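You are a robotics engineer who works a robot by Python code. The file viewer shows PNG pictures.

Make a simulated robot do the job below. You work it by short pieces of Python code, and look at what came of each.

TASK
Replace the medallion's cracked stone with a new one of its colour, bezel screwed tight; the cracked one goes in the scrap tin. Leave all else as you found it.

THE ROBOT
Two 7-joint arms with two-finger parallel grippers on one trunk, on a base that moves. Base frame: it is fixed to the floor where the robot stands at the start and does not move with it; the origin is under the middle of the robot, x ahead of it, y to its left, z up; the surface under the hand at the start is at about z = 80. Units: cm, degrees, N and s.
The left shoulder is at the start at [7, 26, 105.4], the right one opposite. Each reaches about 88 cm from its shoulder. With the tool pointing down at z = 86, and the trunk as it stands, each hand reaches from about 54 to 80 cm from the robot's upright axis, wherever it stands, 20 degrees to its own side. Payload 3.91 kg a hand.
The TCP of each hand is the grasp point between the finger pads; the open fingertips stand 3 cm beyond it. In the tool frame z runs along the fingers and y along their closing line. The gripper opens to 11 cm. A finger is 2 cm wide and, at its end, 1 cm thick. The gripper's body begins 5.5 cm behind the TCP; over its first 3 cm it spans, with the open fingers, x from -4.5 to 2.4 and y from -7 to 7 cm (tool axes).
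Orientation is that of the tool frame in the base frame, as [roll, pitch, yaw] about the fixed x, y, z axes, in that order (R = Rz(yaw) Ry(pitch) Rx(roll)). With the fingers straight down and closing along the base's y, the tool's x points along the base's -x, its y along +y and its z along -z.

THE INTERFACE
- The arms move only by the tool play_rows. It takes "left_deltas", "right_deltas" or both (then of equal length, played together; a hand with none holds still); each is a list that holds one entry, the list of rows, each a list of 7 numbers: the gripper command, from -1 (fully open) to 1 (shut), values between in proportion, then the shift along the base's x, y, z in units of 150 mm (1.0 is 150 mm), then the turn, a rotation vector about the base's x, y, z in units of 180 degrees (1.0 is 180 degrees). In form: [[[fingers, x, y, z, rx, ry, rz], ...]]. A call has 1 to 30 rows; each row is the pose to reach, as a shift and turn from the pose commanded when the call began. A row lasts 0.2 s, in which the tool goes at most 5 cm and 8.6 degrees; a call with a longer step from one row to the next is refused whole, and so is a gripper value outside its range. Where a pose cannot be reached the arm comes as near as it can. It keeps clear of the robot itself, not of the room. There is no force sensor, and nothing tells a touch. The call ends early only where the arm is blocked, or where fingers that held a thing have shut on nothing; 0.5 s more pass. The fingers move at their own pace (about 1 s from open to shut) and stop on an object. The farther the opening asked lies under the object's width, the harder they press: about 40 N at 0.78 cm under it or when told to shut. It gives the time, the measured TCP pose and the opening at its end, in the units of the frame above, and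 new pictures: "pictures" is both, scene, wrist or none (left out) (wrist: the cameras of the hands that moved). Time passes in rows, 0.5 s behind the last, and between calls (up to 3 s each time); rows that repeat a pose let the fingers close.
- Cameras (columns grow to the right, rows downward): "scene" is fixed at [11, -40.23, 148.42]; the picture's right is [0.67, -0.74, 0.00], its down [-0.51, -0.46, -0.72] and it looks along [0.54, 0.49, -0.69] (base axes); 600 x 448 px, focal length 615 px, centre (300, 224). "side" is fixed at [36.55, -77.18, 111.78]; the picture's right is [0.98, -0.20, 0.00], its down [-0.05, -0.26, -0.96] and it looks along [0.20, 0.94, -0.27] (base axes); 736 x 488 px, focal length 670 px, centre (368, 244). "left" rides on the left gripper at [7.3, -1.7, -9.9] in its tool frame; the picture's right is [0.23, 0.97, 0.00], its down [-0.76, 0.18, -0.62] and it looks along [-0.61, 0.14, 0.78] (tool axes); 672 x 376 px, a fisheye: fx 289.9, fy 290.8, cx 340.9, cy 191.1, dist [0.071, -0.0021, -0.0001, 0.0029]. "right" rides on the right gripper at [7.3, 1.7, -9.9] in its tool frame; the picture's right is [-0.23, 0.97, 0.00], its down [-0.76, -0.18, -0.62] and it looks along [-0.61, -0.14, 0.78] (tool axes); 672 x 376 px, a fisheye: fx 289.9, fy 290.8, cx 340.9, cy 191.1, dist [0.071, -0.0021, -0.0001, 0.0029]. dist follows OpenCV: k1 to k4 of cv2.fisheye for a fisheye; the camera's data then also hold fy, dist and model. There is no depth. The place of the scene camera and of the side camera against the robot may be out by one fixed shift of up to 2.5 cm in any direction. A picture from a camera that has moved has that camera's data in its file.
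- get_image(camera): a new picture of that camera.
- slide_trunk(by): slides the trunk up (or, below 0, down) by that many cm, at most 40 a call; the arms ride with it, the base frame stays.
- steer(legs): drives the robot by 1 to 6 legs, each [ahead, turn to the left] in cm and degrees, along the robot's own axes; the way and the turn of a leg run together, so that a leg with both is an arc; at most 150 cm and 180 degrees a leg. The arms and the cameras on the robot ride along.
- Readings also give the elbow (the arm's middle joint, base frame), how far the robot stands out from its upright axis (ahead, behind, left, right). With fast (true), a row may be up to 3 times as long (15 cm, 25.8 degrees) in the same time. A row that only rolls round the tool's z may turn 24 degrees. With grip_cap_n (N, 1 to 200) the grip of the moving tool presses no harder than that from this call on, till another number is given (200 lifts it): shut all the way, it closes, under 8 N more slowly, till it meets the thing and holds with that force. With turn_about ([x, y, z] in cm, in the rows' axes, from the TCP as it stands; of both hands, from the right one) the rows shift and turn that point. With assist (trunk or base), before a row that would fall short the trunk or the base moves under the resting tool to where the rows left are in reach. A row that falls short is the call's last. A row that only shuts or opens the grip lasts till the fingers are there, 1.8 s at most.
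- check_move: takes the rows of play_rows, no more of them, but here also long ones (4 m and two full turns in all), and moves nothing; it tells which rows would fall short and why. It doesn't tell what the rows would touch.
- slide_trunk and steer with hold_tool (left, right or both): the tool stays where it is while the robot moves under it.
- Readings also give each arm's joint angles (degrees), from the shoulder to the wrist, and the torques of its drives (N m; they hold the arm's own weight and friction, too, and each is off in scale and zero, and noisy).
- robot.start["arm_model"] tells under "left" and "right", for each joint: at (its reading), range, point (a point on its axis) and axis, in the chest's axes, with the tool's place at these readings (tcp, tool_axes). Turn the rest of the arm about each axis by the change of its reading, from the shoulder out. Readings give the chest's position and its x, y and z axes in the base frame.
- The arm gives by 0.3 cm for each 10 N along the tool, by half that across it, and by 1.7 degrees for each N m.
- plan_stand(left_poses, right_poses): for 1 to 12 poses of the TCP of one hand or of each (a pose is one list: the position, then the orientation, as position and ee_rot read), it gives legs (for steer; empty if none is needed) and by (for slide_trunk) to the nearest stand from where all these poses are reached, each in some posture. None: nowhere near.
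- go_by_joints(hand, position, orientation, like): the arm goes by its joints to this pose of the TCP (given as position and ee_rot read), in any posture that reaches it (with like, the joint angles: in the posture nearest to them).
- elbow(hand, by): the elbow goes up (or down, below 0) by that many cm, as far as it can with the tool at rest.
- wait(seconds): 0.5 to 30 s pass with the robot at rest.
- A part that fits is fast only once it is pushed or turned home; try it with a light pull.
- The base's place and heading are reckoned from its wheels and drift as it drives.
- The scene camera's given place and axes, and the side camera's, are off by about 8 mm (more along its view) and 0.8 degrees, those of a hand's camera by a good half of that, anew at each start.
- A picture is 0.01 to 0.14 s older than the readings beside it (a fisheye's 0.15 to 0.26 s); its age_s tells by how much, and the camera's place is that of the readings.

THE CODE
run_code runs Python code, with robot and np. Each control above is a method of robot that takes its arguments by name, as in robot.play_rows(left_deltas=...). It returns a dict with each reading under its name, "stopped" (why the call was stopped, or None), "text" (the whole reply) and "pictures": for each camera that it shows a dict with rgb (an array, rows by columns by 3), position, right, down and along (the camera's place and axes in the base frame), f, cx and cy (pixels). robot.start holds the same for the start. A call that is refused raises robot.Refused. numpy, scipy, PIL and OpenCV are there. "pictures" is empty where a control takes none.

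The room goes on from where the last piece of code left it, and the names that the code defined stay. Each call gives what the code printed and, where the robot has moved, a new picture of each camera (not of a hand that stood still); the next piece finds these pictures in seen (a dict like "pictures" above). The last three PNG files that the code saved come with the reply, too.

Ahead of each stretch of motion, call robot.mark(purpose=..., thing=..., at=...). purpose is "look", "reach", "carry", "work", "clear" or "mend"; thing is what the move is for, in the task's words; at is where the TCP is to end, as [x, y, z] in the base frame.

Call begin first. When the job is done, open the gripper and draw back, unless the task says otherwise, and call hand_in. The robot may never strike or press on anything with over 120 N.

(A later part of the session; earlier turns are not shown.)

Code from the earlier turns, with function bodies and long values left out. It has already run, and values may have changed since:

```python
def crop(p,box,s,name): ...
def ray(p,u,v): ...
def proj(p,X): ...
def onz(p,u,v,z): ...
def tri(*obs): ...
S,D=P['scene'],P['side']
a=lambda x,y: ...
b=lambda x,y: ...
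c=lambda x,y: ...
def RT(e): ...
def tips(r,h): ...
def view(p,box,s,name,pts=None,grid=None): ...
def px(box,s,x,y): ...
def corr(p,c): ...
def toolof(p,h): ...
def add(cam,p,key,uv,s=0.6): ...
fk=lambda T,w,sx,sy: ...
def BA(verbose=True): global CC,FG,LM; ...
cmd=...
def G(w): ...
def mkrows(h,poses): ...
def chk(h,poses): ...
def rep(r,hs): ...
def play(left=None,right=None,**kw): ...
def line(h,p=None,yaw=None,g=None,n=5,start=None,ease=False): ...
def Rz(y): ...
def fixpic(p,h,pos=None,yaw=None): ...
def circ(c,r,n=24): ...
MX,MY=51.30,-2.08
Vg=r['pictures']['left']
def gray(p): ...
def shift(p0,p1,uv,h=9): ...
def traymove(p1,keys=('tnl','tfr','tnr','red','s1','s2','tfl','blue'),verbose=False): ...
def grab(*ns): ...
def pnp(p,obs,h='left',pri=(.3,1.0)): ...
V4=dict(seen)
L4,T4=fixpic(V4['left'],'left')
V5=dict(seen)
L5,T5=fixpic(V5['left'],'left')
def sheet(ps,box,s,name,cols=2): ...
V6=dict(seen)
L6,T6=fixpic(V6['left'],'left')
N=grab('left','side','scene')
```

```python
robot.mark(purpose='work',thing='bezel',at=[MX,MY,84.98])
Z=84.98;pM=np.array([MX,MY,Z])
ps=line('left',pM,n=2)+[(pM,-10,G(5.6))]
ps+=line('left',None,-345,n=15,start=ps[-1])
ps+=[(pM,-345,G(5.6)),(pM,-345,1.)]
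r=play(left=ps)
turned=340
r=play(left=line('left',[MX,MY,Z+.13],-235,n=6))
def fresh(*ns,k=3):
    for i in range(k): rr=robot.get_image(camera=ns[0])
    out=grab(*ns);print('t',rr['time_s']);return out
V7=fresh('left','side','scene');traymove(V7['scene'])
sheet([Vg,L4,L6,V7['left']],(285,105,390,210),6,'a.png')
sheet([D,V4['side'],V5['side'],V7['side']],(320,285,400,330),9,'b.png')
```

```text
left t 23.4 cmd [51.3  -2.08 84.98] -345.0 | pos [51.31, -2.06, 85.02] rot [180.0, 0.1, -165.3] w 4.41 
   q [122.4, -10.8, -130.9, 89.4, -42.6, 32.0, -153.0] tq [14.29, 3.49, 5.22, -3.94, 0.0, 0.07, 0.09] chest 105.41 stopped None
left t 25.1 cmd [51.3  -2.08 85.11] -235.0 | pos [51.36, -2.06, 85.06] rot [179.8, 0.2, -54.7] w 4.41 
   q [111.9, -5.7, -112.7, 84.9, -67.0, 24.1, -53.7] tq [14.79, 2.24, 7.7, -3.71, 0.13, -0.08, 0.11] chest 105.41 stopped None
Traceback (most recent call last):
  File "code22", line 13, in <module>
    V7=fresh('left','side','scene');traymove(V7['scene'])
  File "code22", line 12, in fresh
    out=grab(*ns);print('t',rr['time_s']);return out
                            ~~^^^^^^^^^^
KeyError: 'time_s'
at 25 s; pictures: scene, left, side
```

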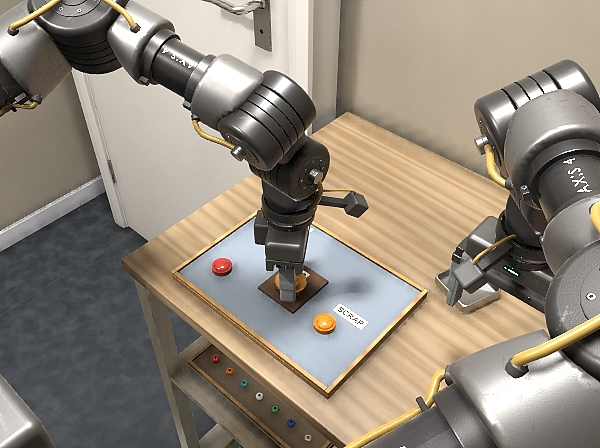

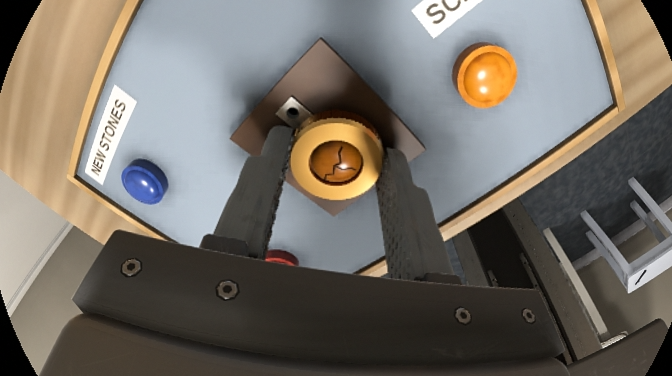

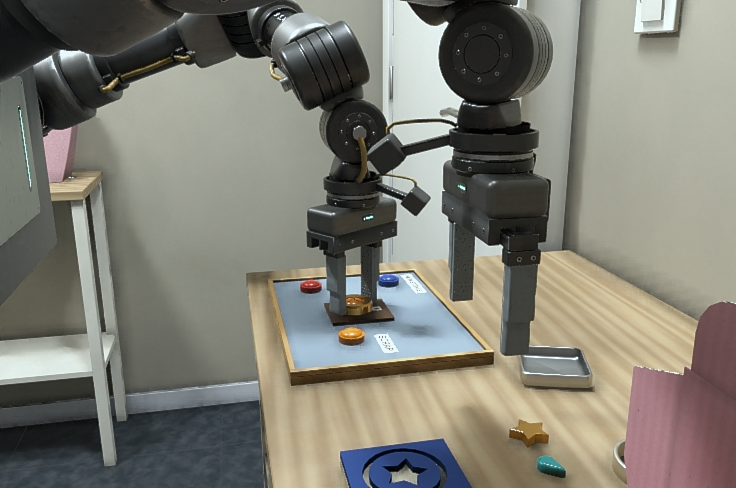

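```python
def fresh(*ns,k=2):
    for i in range(k): rr=robot.get_image(camera=ns[0])
    return grab(*ns)
V7=fresh('left','side','scene');traymove(V7['scene'])
sheet([Vg,L4,L6,V7['left']],(285,105,390,210),6,'a.png')
sheet([D,V4['side'],V5['side'],V7['side']],(320,285,400,330),9,'b.png')
```

```text
tray shift [-0.02   0.082] turn 0.3 n 5
at 25 s; pictures: a.png, b.png
```

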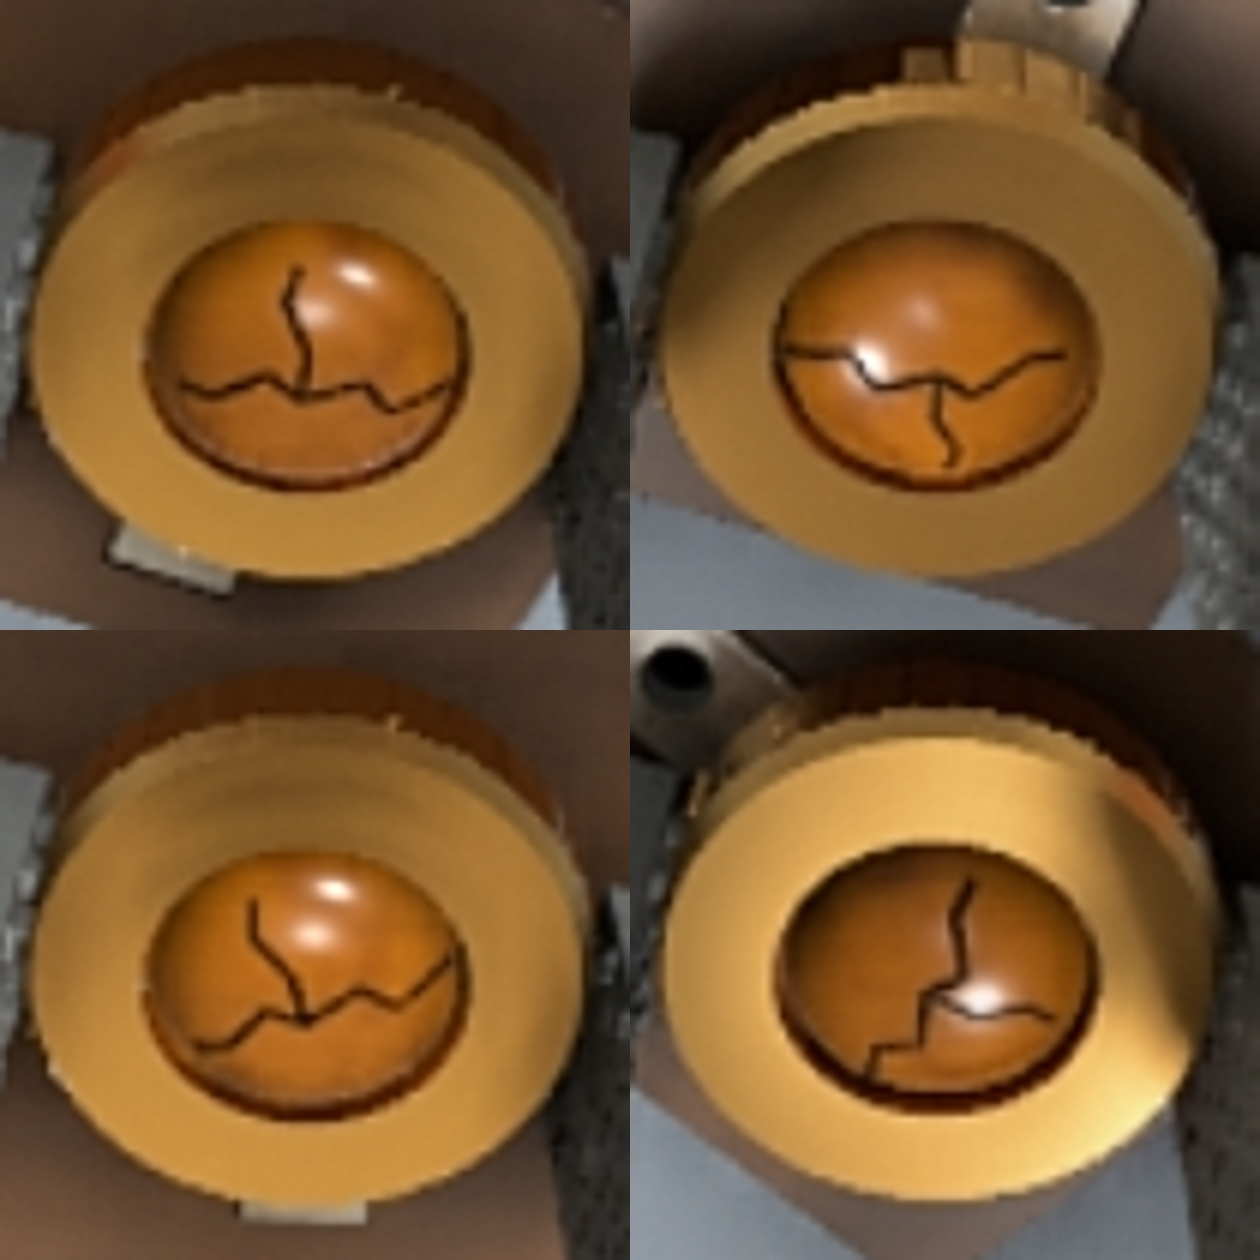

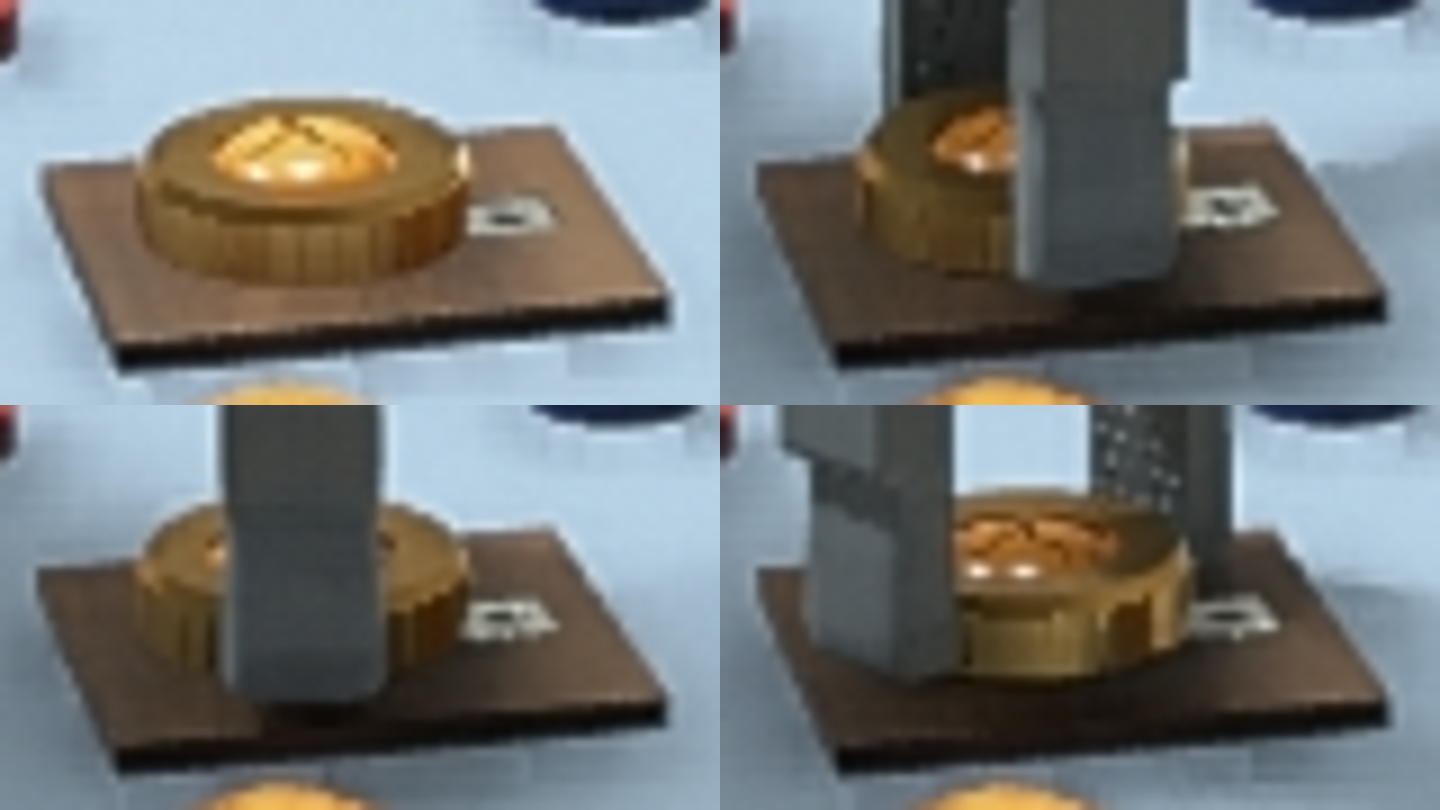

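```python
robot.mark(purpose='work',thing='bezel',at=[MX,MY,85.3])
r=play(left=line('left',[MX,MY,85.3],n=2))
V8=fresh('left','side','scene');traymove(V8['scene'])
sheet([V7['left'],V8['left']],(265,85,390,210),6,'a.png')
sheet([V7['side'],V8['side']],(320,285,400,330),9,'b.png')
print(shift(V7['left'],V8['left'],(335,166),6),shift(V7['left'],V8['left'],(293,112),6),shift(V7['left'],V8['left'],(321,38),6))
```

```text
left t 25.7 cmd [51.3  -2.08 85.3 ] -235.0 | pos [51.24, -2.11, 85.35] rot [180.0, 0.3, -54.7] w 4.41 
   q [112.1, -5.8, -112.7, 84.8, -67.2, 24.3, -53.8] tq [15.68, 1.91, 8.34, -3.23, 0.33, 0.1, 0.09] chest 105.41 stopped None
tray shift [-0.019  0.083] turn 0.29 n 5
(array([-0.18472528,  0.09696293], dtype=float32), 0.9830248122522046) (array([ 1.6298456, -1.3180614], dtype=float32), 0.9924321417145958) (array([ 4.267233  , -0.32606077], dtype=float32), 0.9806828399722216)
at 26 s; pictures: scene, side, a.png, b.png
```

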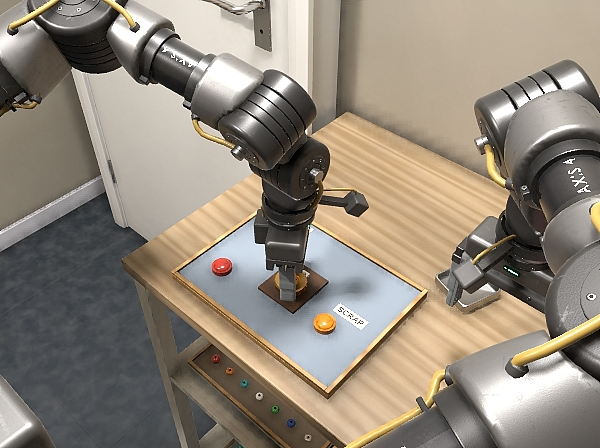

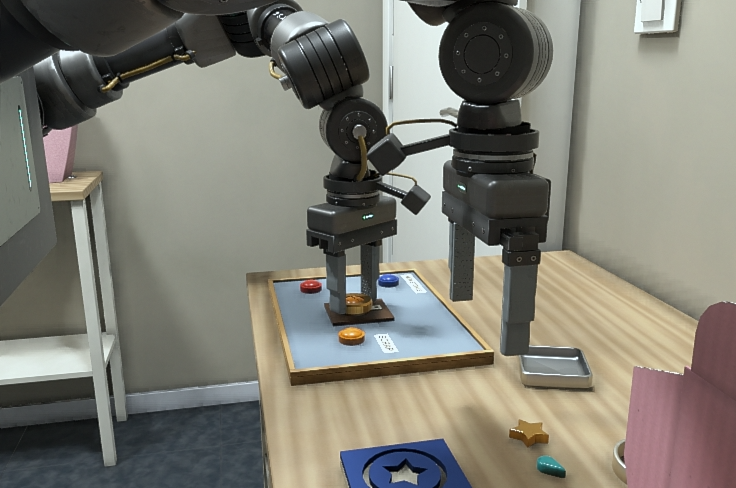

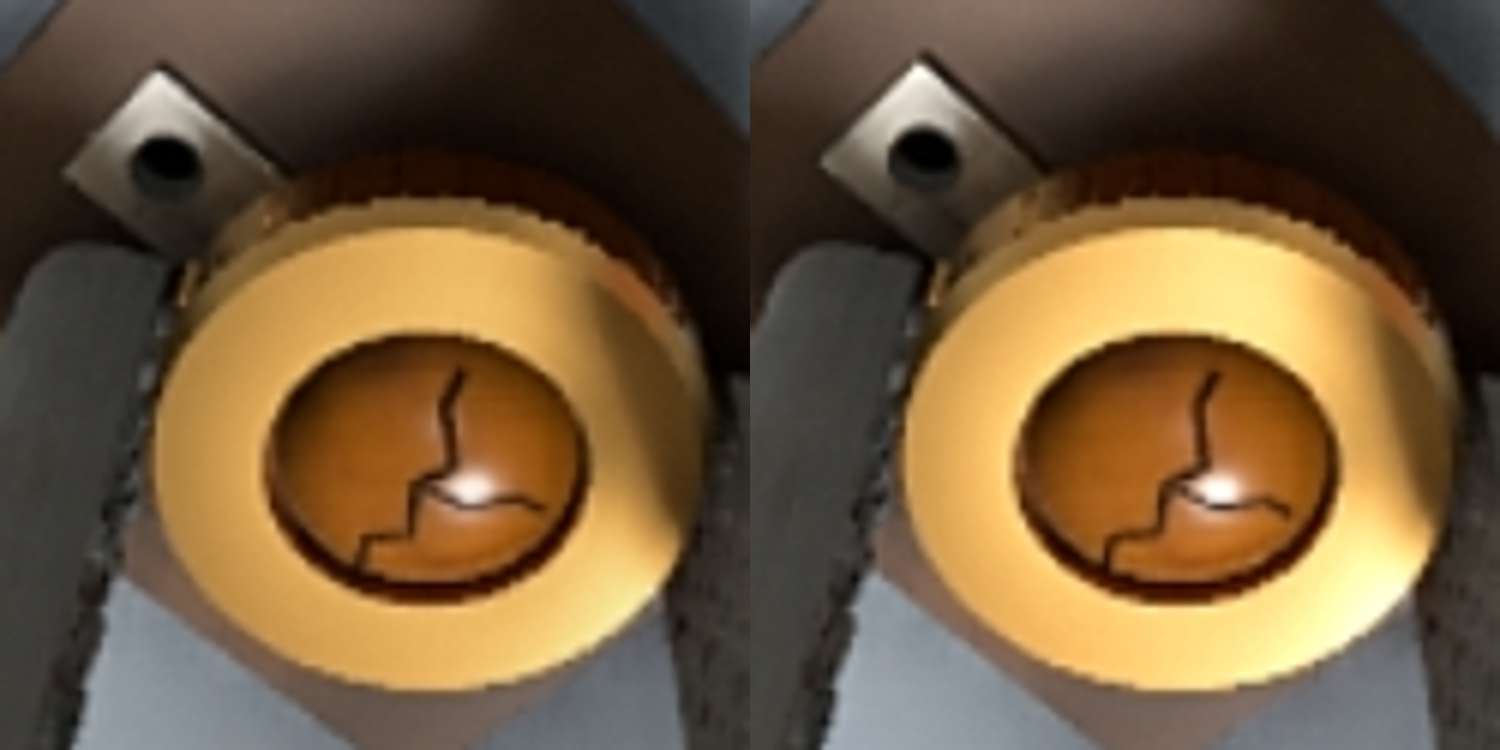

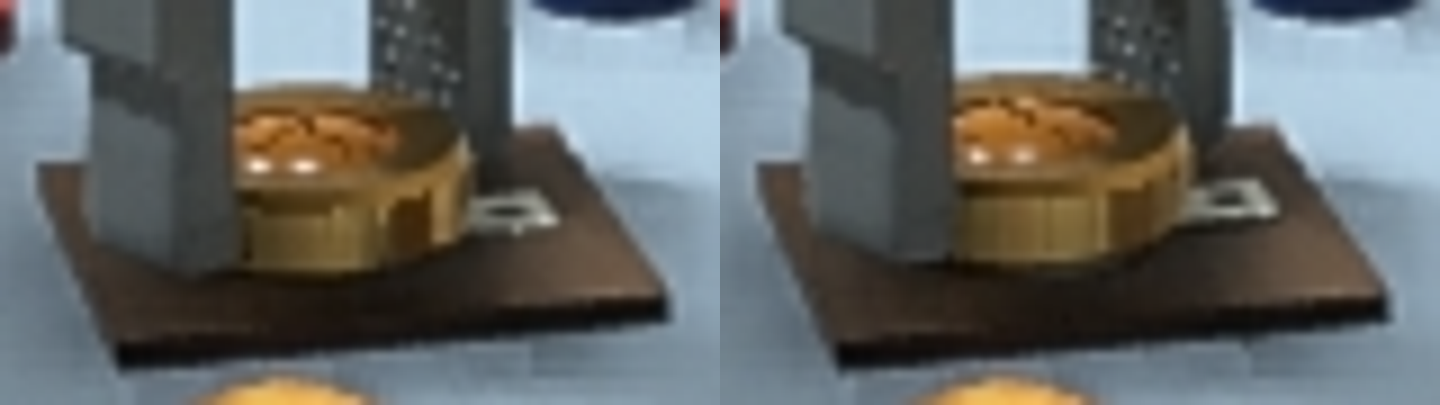

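```python
robot.mark(purpose='work',thing='bezel',at=[MX,MY,85.25])
ps=line('left',[MX,MY,85.18],-240,n=1)
ps+=line('left',[MX,MY,85.25],-118,n=6,start=ps[-1]);ps+=line('left',None,-115,n=1,start=ps[-1])
r=play(left=ps)
V9=grab('left','side','scene');traymove(V9['scene'])
sheet([V8['left'],V9['left']],(275,85,410,210),5.5,'a.png')
sheet([V7['side'],V8['side'],V9['side']],(320,285,400,330),9,'b.png')
```

```text
left t 27.5 cmd [51.3  -2.08 85.25] -115.0 | pos [51.35, -2.02, 85.2] rot [-179.8, 0.0, 64.8] w 4.41 
   q [110.7, -5.3, -110.3, 84.3, -69.9, 22.8, 64.7] tq [16.2, 2.11, 7.47, -3.72, -0.13, -0.01, 0.11] chest 105.28 stopped None
tray shift [-0.021  0.079] turn 0.3 n 5
at 28 s; pictures: scene, left, side, a.png, b.png
```

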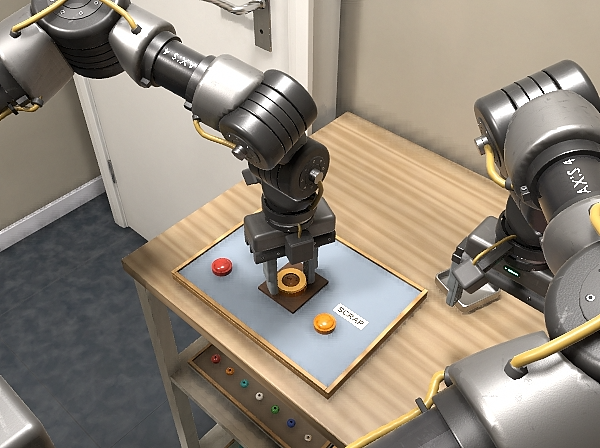

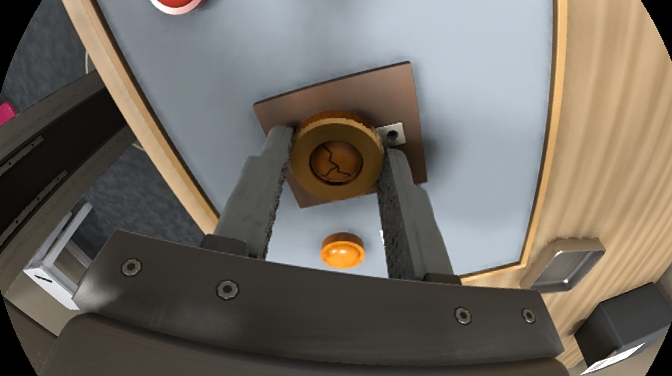

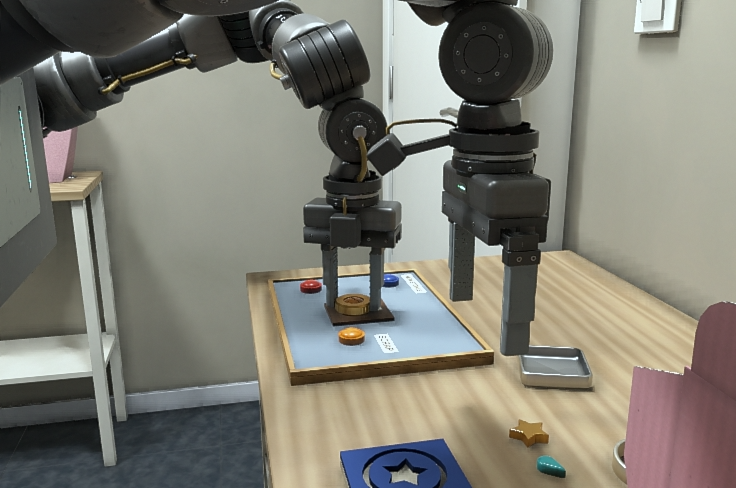

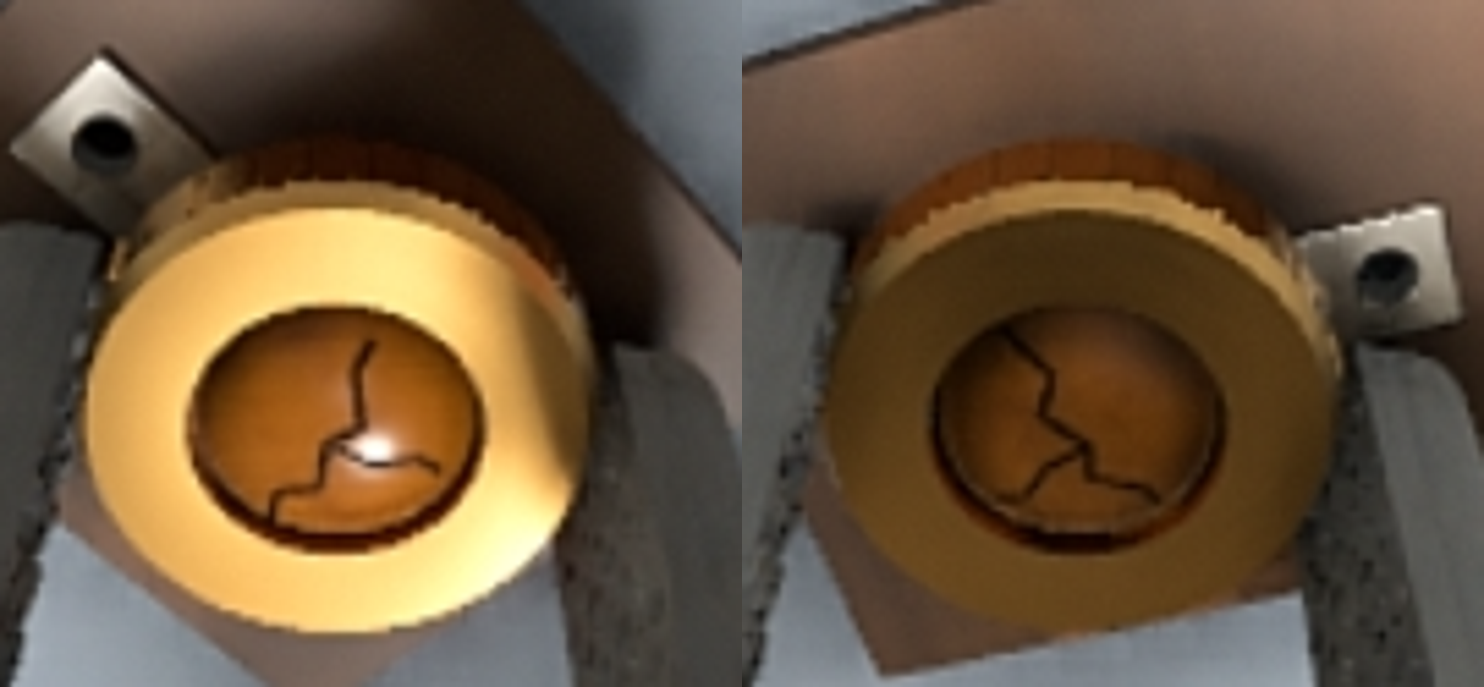

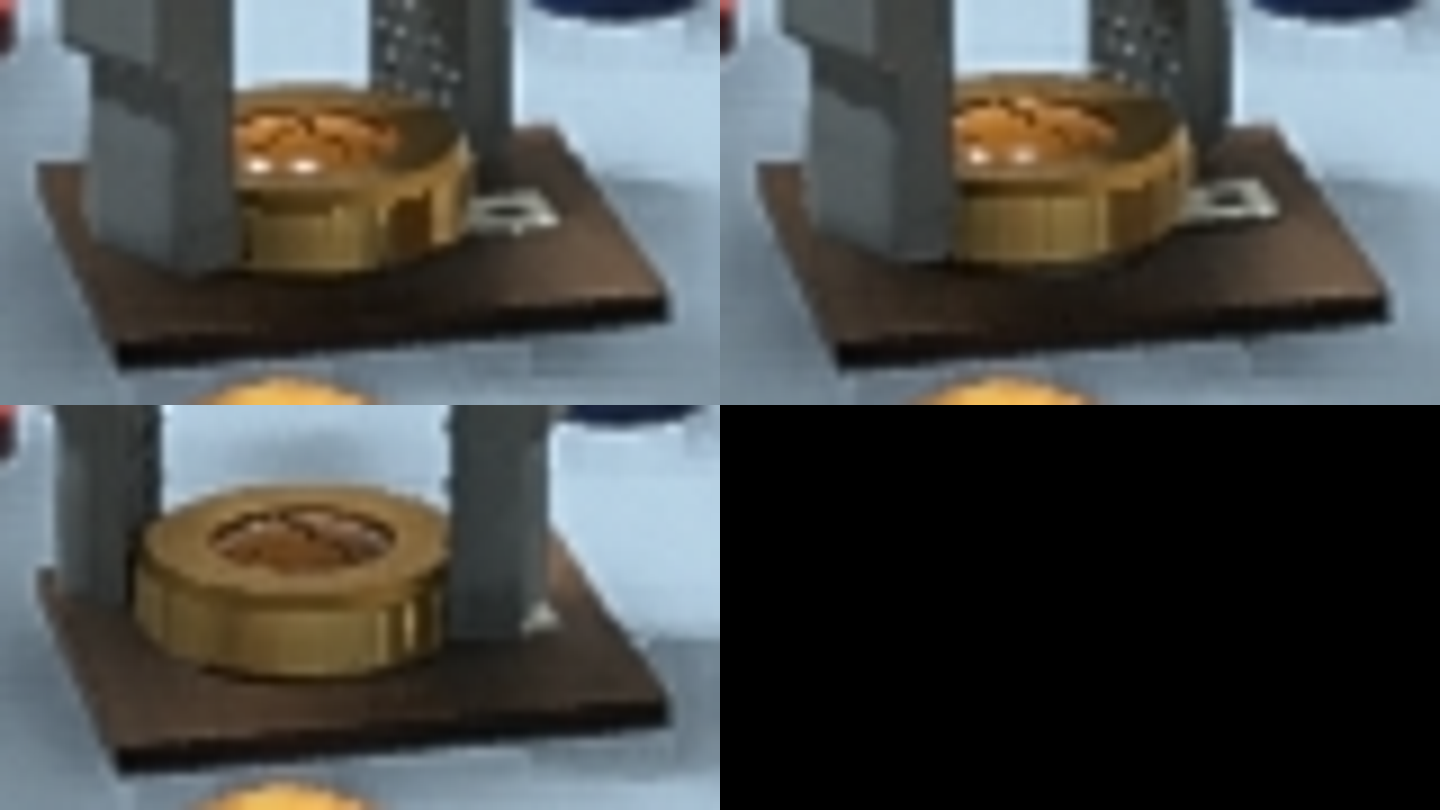

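```python
robot.mark(purpose='work',thing='bezel',at=[MX,MY,85.42])
ps=line('left',[MX,MY,85.3],-12,n=6);ps+=line('left',[MX,MY,85.42],-10,n=1,start=ps[-1])
r=play(left=ps)
V10=grab('left','side','scene');traymove(V10['scene'])
sheet([L6,V10['left']],(285,105,390,210),7,'a.png')
sheet([V5['side'],V10['side']],(320,285,400,330),9,'b.png')
```

```text
left t 29.3 cmd [51.3  -2.08 85.42] -10.0 | pos [51.24, -2.15, 85.56] rot [179.8, 0.0, 170.3] w 4.41 
   q [109.3, -4.8, -107.4, 83.9, -73.1, 21.0, 169.0] tq [14.99, 2.15, 7.94, -2.74, -0.08, 0.17, 0.1] chest 105.45 stopped None
tray shift [-0.041  0.08 ] turn 0.32 n 5
at 29 s; pictures: scene, left, side, a.png, b.png
```

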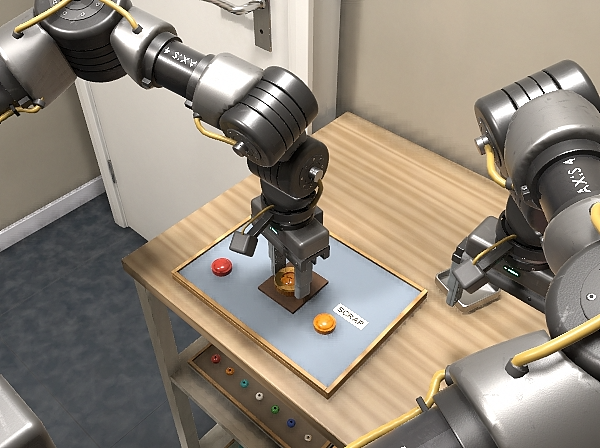

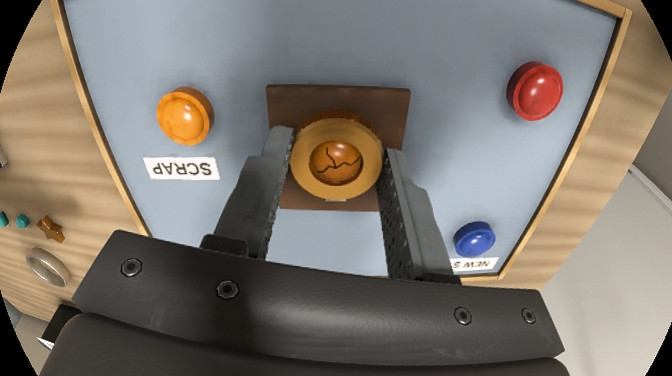

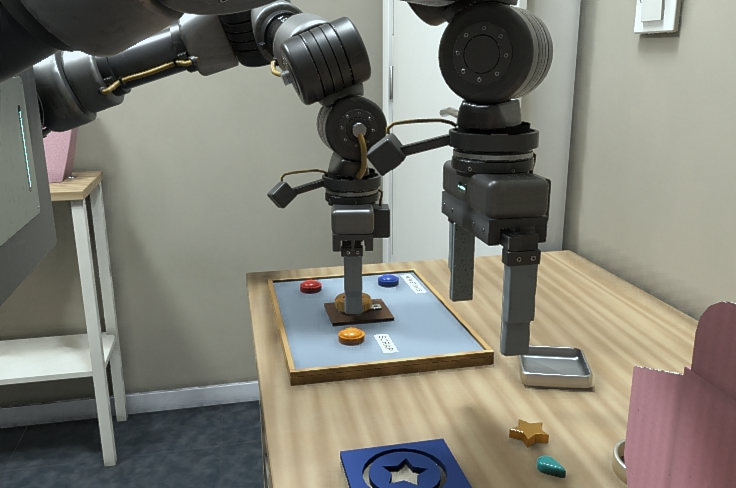

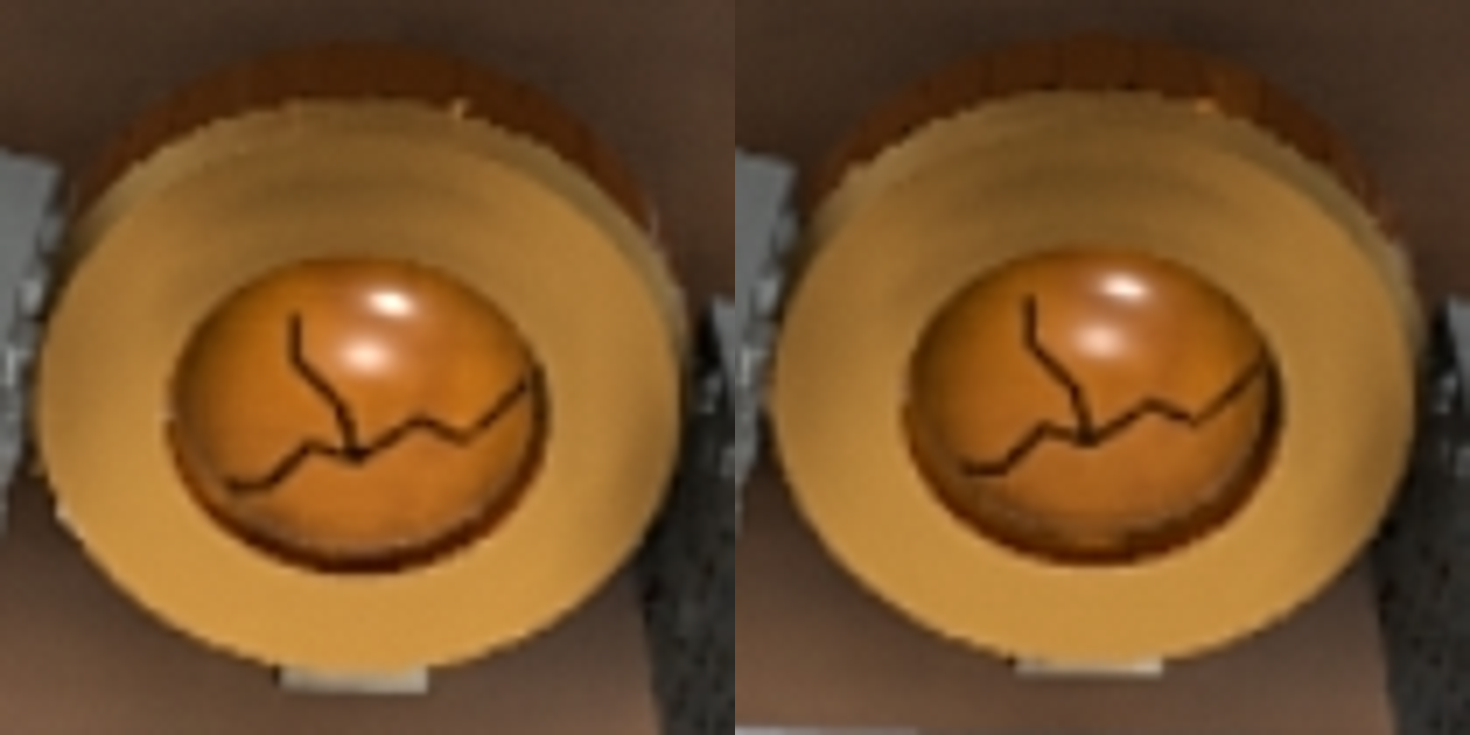

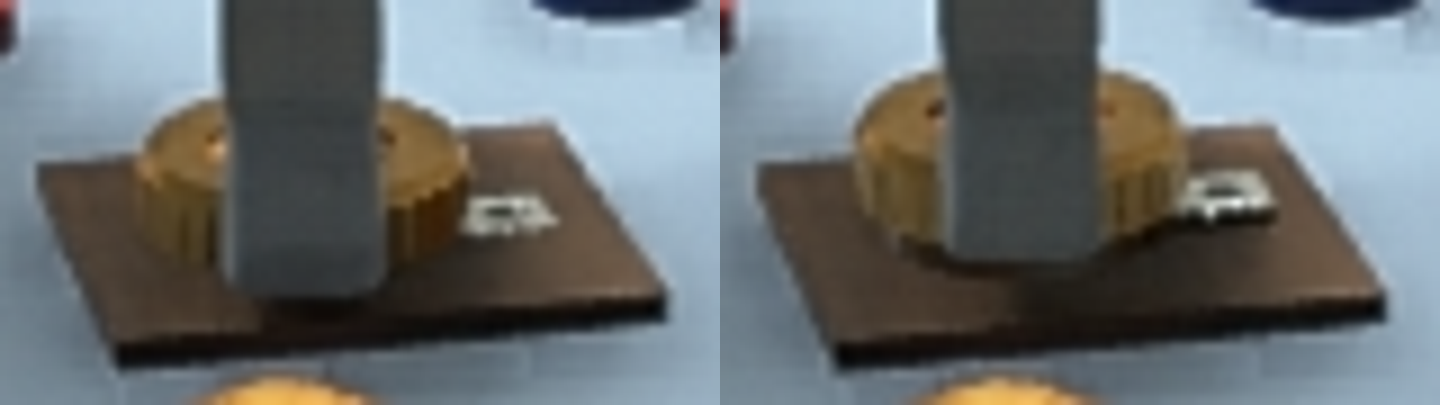

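```python
Z=85.08;pM=np.array([MX,MY,Z])
robot.mark(purpose='work',thing='bezel',at=[MX,MY,85.25])
ps=line('left',pM,n=2)+[(pM,-10,G(5.6))]
pG=np.array([MX,MY,85.0])
ps+=line('left',pG,-345,n=15,start=ps[-1])
ps+=[(pG,-345,G(5.6)),(pG,-345,1.)]
r=play(left=ps,pictures='wrist');Vg3=r['pictures']['left']
ps=line('left',[MX,MY,85.22],-238,n=6);ps+=line('left',[MX,MY,85.27],-235,n=1,start=ps[-1])
r=play(left=ps)
V11=grab('left','side','scene');traymove(V11['scene'])
sheet([V8['left'],V11['left']],(275,85,410,210),5.5,'a.png')
sheet([V7['side'],V11['side']],(320,285,400,330),9,'b.png')
```

```text
left t 34.6 cmd [51.3  -2.08 85.  ] -345.0 | pos [51.34, -2.04, 85.13] rot [-179.9, 0.1, -165.3] w 4.44 
   q [121.5, -10.0, -129.1, 89.3, -45.0, 31.3, -154.1] tq [14.12, 3.38, 5.48, -3.66, 0.07, -0.04, 0.08] chest 105.46 stopped None
left t 36.4 cmd [51.3  -2.08 85.27] -235.0 | pos [51.34, -2.07, 85.22] rot [179.9, 0.1, -54.9] w 4.44 
   q [111.1, -5.4, -111.2, 84.4, -68.8, 23.5, -54.7] tq [15.69, 2.04, 7.51, -3.31, 0.13, -0.07, 0.02] chest 105.46 stopped None
tray shift [-0.038  0.083] turn 0.31 n 5
at 36 s; pictures: scene, left, side, a.png, b.png
```

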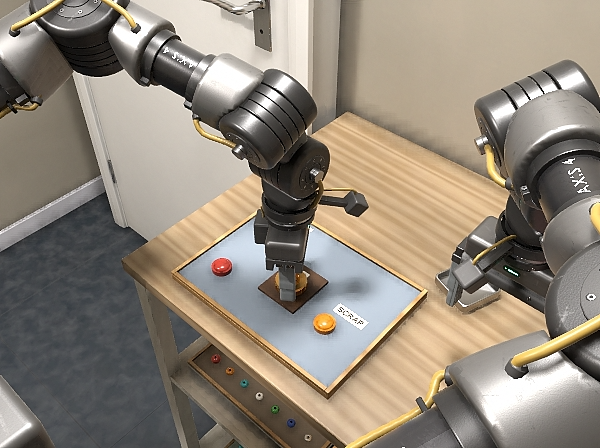

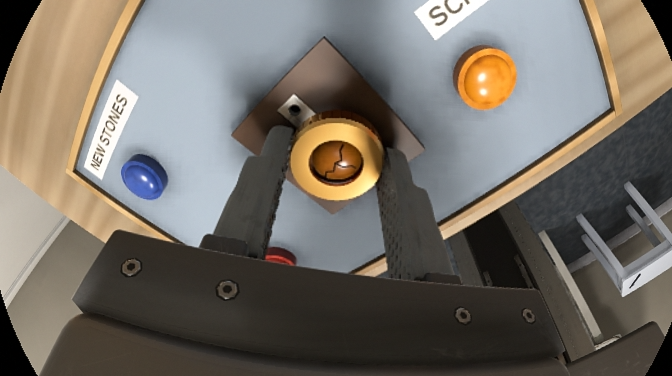

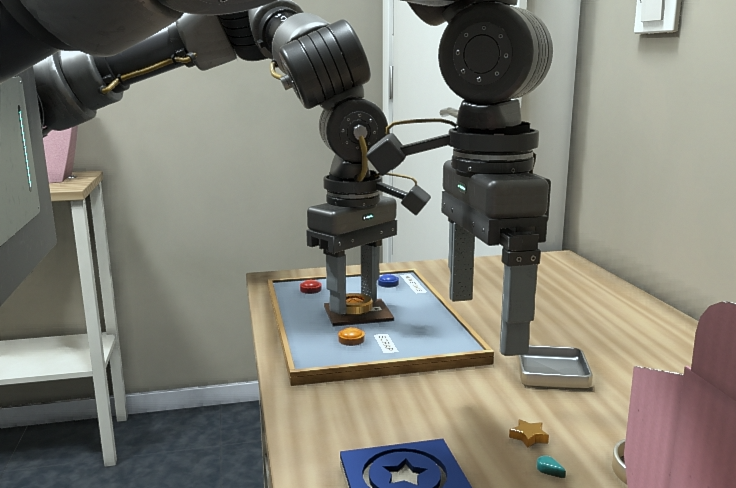

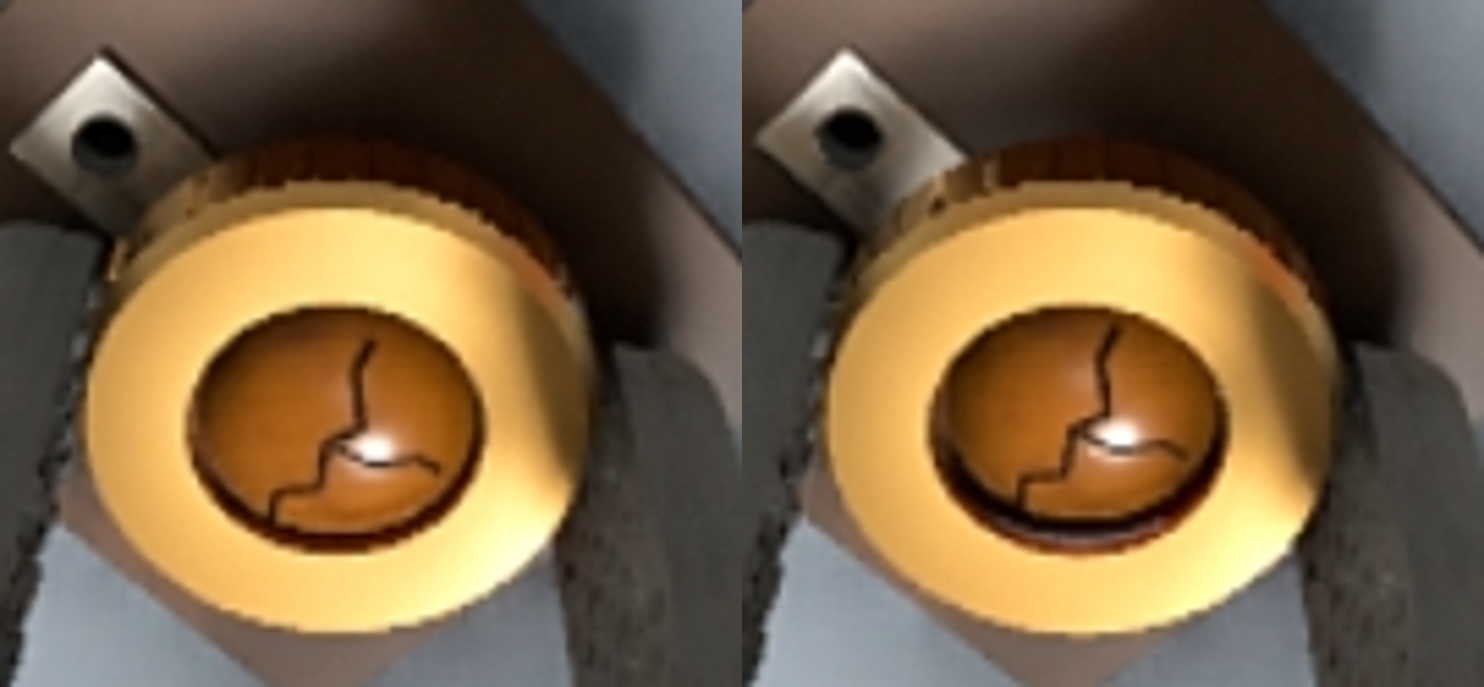

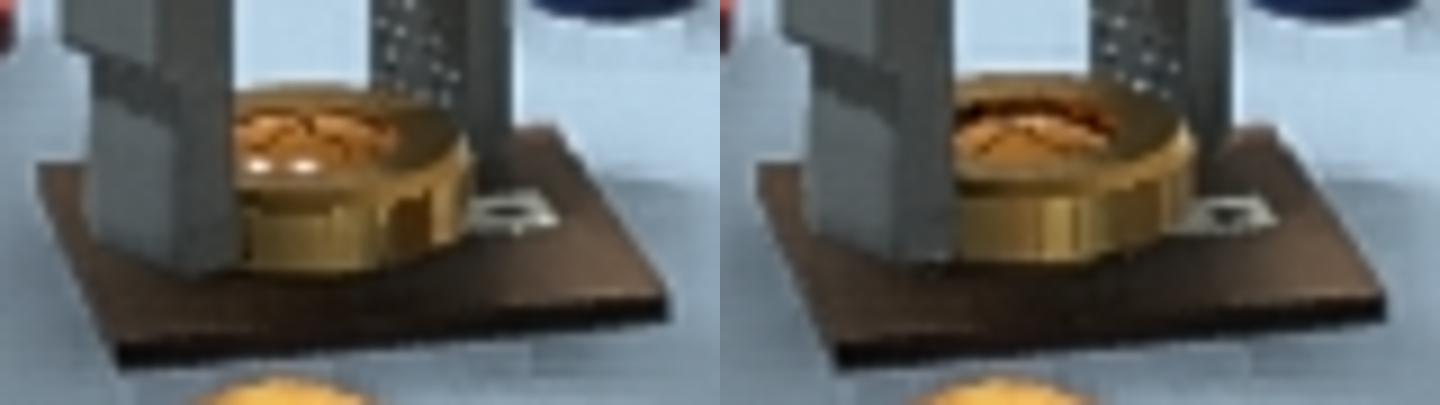

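```python
robot.mark(purpose='carry',thing='bezel',at=[55,19,92])
r=play(left=line('left',[MX,MY,85.55],n=2))
V12=grab('left','side')
print(shift(V11['left'],V12['left'],(336,163),6))
sheet([V11['left'],V12['left']],(275,85,410,210),5.5,'a.png')
sheet([V11['side'],V12['side']],(320,285,400,330),9,'b.png')
for y in (30,45,60,90):
    chk('right',[([54,-15,91],y/2,-1),([51.3,-2,89],y,-1),([51.3,-2,85],y,-1),([51.3,-2,89],y,-1),([69,-20,89],y,-1),([69,-20,83.5],y,-1),([69,-20,89],y,-1),([49.65,-9.9,88],y,-1),([49.65,-9.9,84.3],y,-1)])
```

```text
left t 37.3 cmd [51.3  -2.08 85.55] -235.0 | pos [51.4, -2.09, 85.65] rot [179.8, 0.2, -55.0] w 4.44 
   q [111.5, -5.4, -111.1, 84.3, -69.0, 23.9, -54.9] tq [14.88, 1.99, 6.99, -2.9, -0.04, 0.13, 0.0] chest 105.46 stopped None
(array([ 0.02298164, -2.5028248 ], dtype=float32), 0.9841872253761003)
right hand would fall short: row 2, 3, 4, 5, 8 (row 2: the arm would meet the other arm; short by 10.0 cm and 11.0 degrees; the last pose is in reach with the trunk moved by 25.0 cm; with assist the robot looks for a place from which the rows are in reach)
right hand would fall short: row 2, 3, 4, 5 (row 2: the arm would meet the other arm; short by 10.3 cm and 17.0 degrees; another posture of the arm reaches the last pose; with assist the robot looks for a place from which the rows are in reach)
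right hand would fall short: row 2, 3, 4, 5 (row 2: the arm would meet the other arm; short by 10.3 cm and 23.0 degrees; another posture of the arm reaches the last pose; with assist the robot looks for a place from which the rows are in reach)
right hand would fall short: row 2, 3, 4, 5 (row 2: the arm would meet the other arm; short by 8.9 cm and 29.0 degrees; another posture of the arm reaches the last pose; with assist the robot looks for a place from which the rows are in reach)
at 37 s; pictures: scene, left, side, a.png, b.png
```

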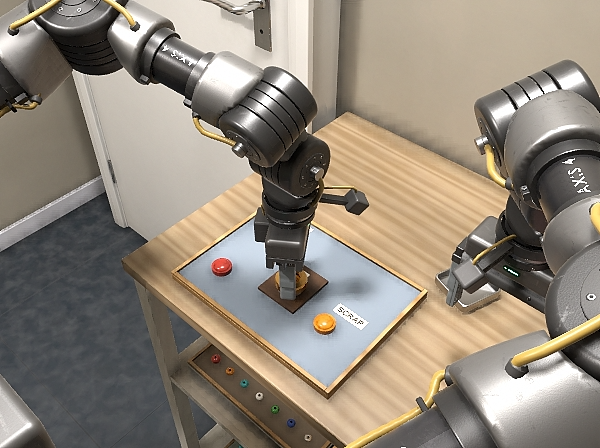

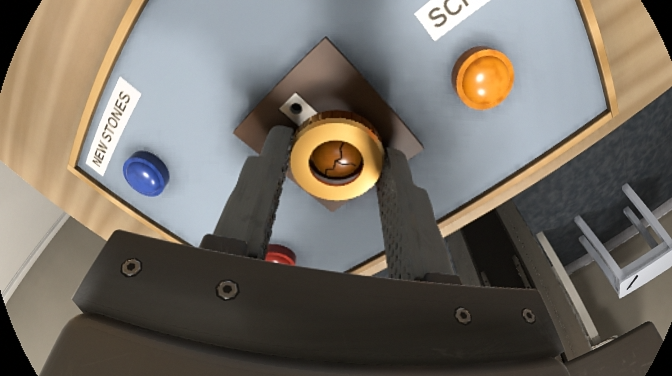

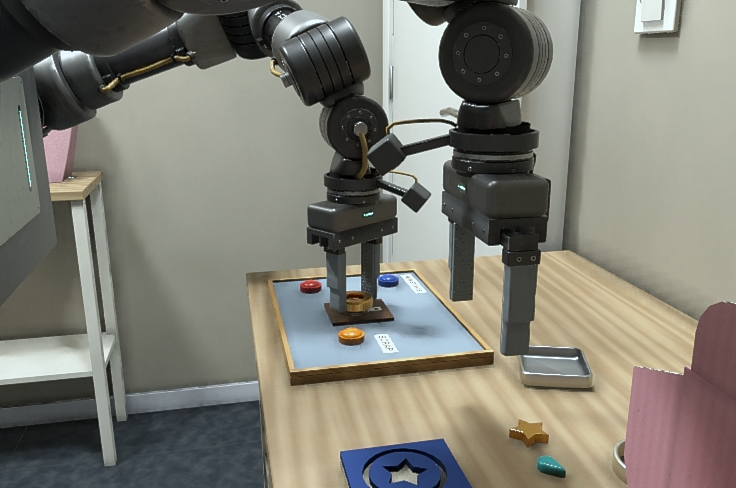

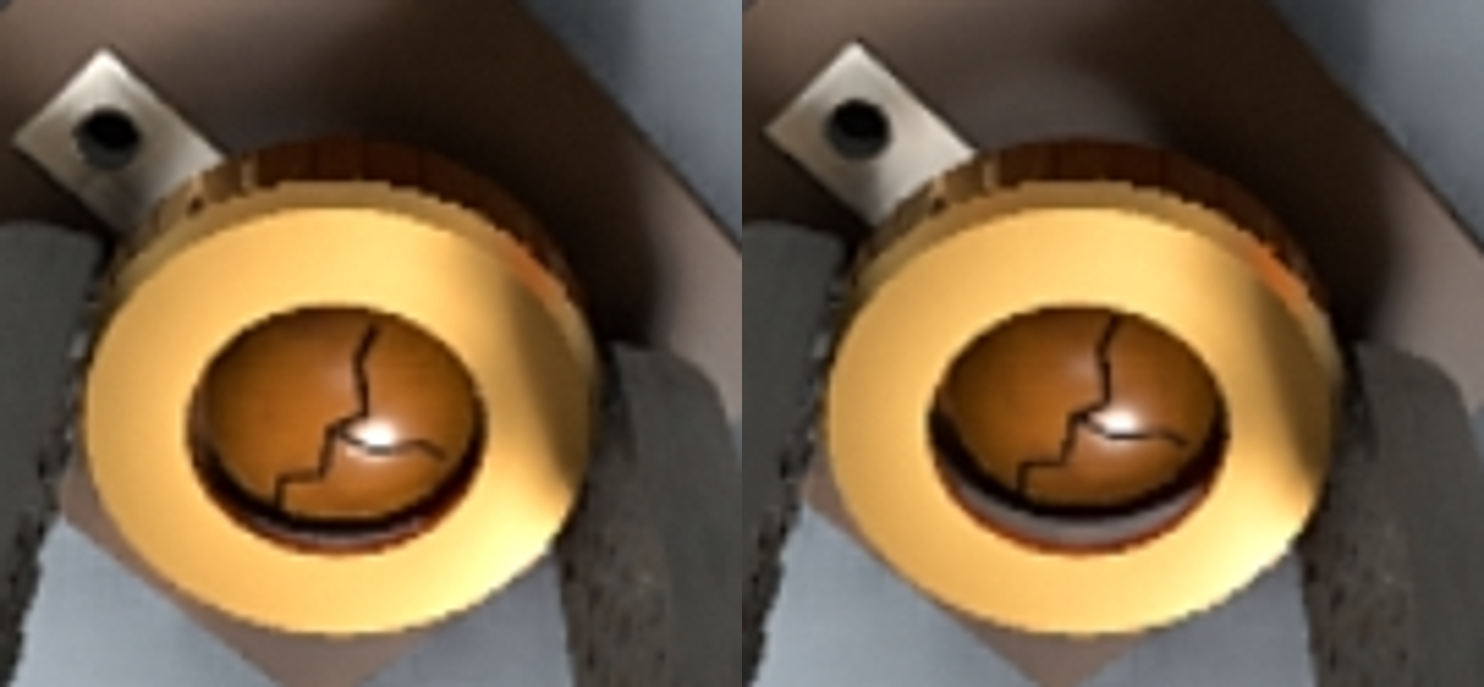

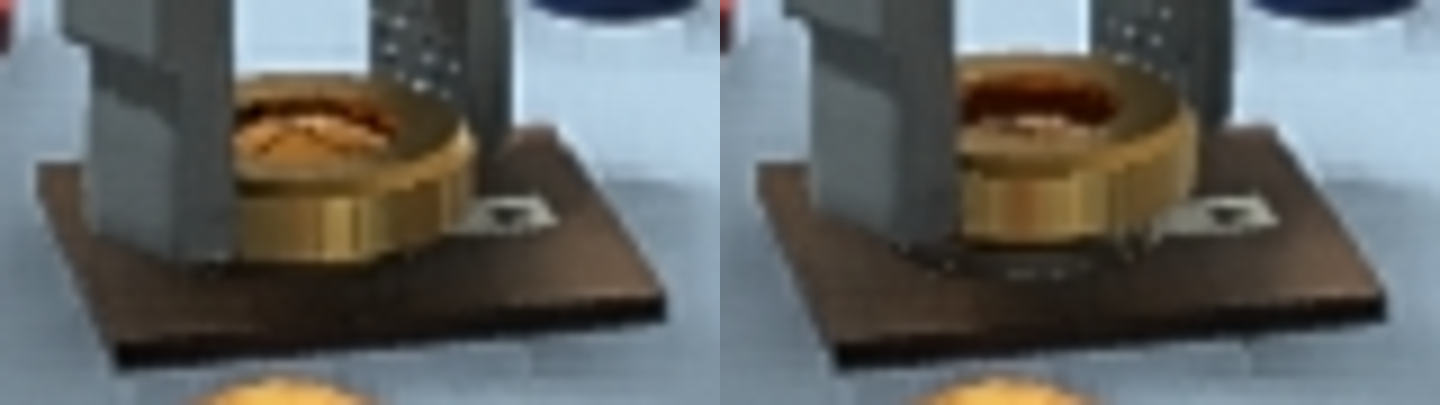

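```python
from scipy.interpolate import PchipInterpolator
def path(h,wps,ns):
    c=cmd[h];K=[np.r_[c['p'],c['yaw'],c['g']]]+[np.r_[np.array(p,float),y,g] for p,y,g in wps]
    t=np.r_[0,np.cumsum(ns)];K=np.array(K)
    f=PchipInterpolator(np.r_[-1,t,t[-1]+1],np.r_[K[:1],K,K[-1:]],axis=0)
    return [(v[:3],v[3],float(np.clip(v[4],-1,1))) for v in f(np.arange(1,t[-1]+1))]
robot.mark(purpose='carry',thing='bezel',at=[55,21,90])
pl=path('left',[([MX,MY,87.6],-235,1),([55,21,90],-235,1)],[4,9])
pr=path('right',[([53.5,-14,90],20,G(5))],[13])
r=play(left=pl,right=pr)
V13=grab('right','side','scene');R1,TR1=fixpic(V13['right'],'right')
tm=traymove(V13['scene'])
view(V13['side'],(320,285,400,330),14,'b.png')
view(V13['scene'],(255,255,335,320),12,'a.png')
```

```text
left t 40.2 cmd [55. 21. 90.] -235.0 | pos [54.93, 21.11, 90.14] rot [-179.9, 0.2, -55.0] w 4.44 
   q [119.3, 23.6, -118.3, 96.7, -71.4, 24.5, -74.6] tq [15.22, -1.26, 7.53, -3.56, 0.04, 0.01, 0.11] chest 105.39 stopped None
right t 40.2 cmd [ 53.5 -14.   90. ] 20.0 | pos [53.52, -14.06, 90.16] rot [180.0, 0.0, -160.2] w 5.02 
   q [118.1, 16.3, -114.3, 97.4, -70.9, 24.5, 149.6] tq [14.31, 3.41, 5.49, -2.73, -0.35, 0.56, 0.07] chest 105.39 stopped None
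tray shift [0.008 0.102] turn 0.38 n 3
at 40 s; pictures: scene, right, left, side, b.png, a.png
```

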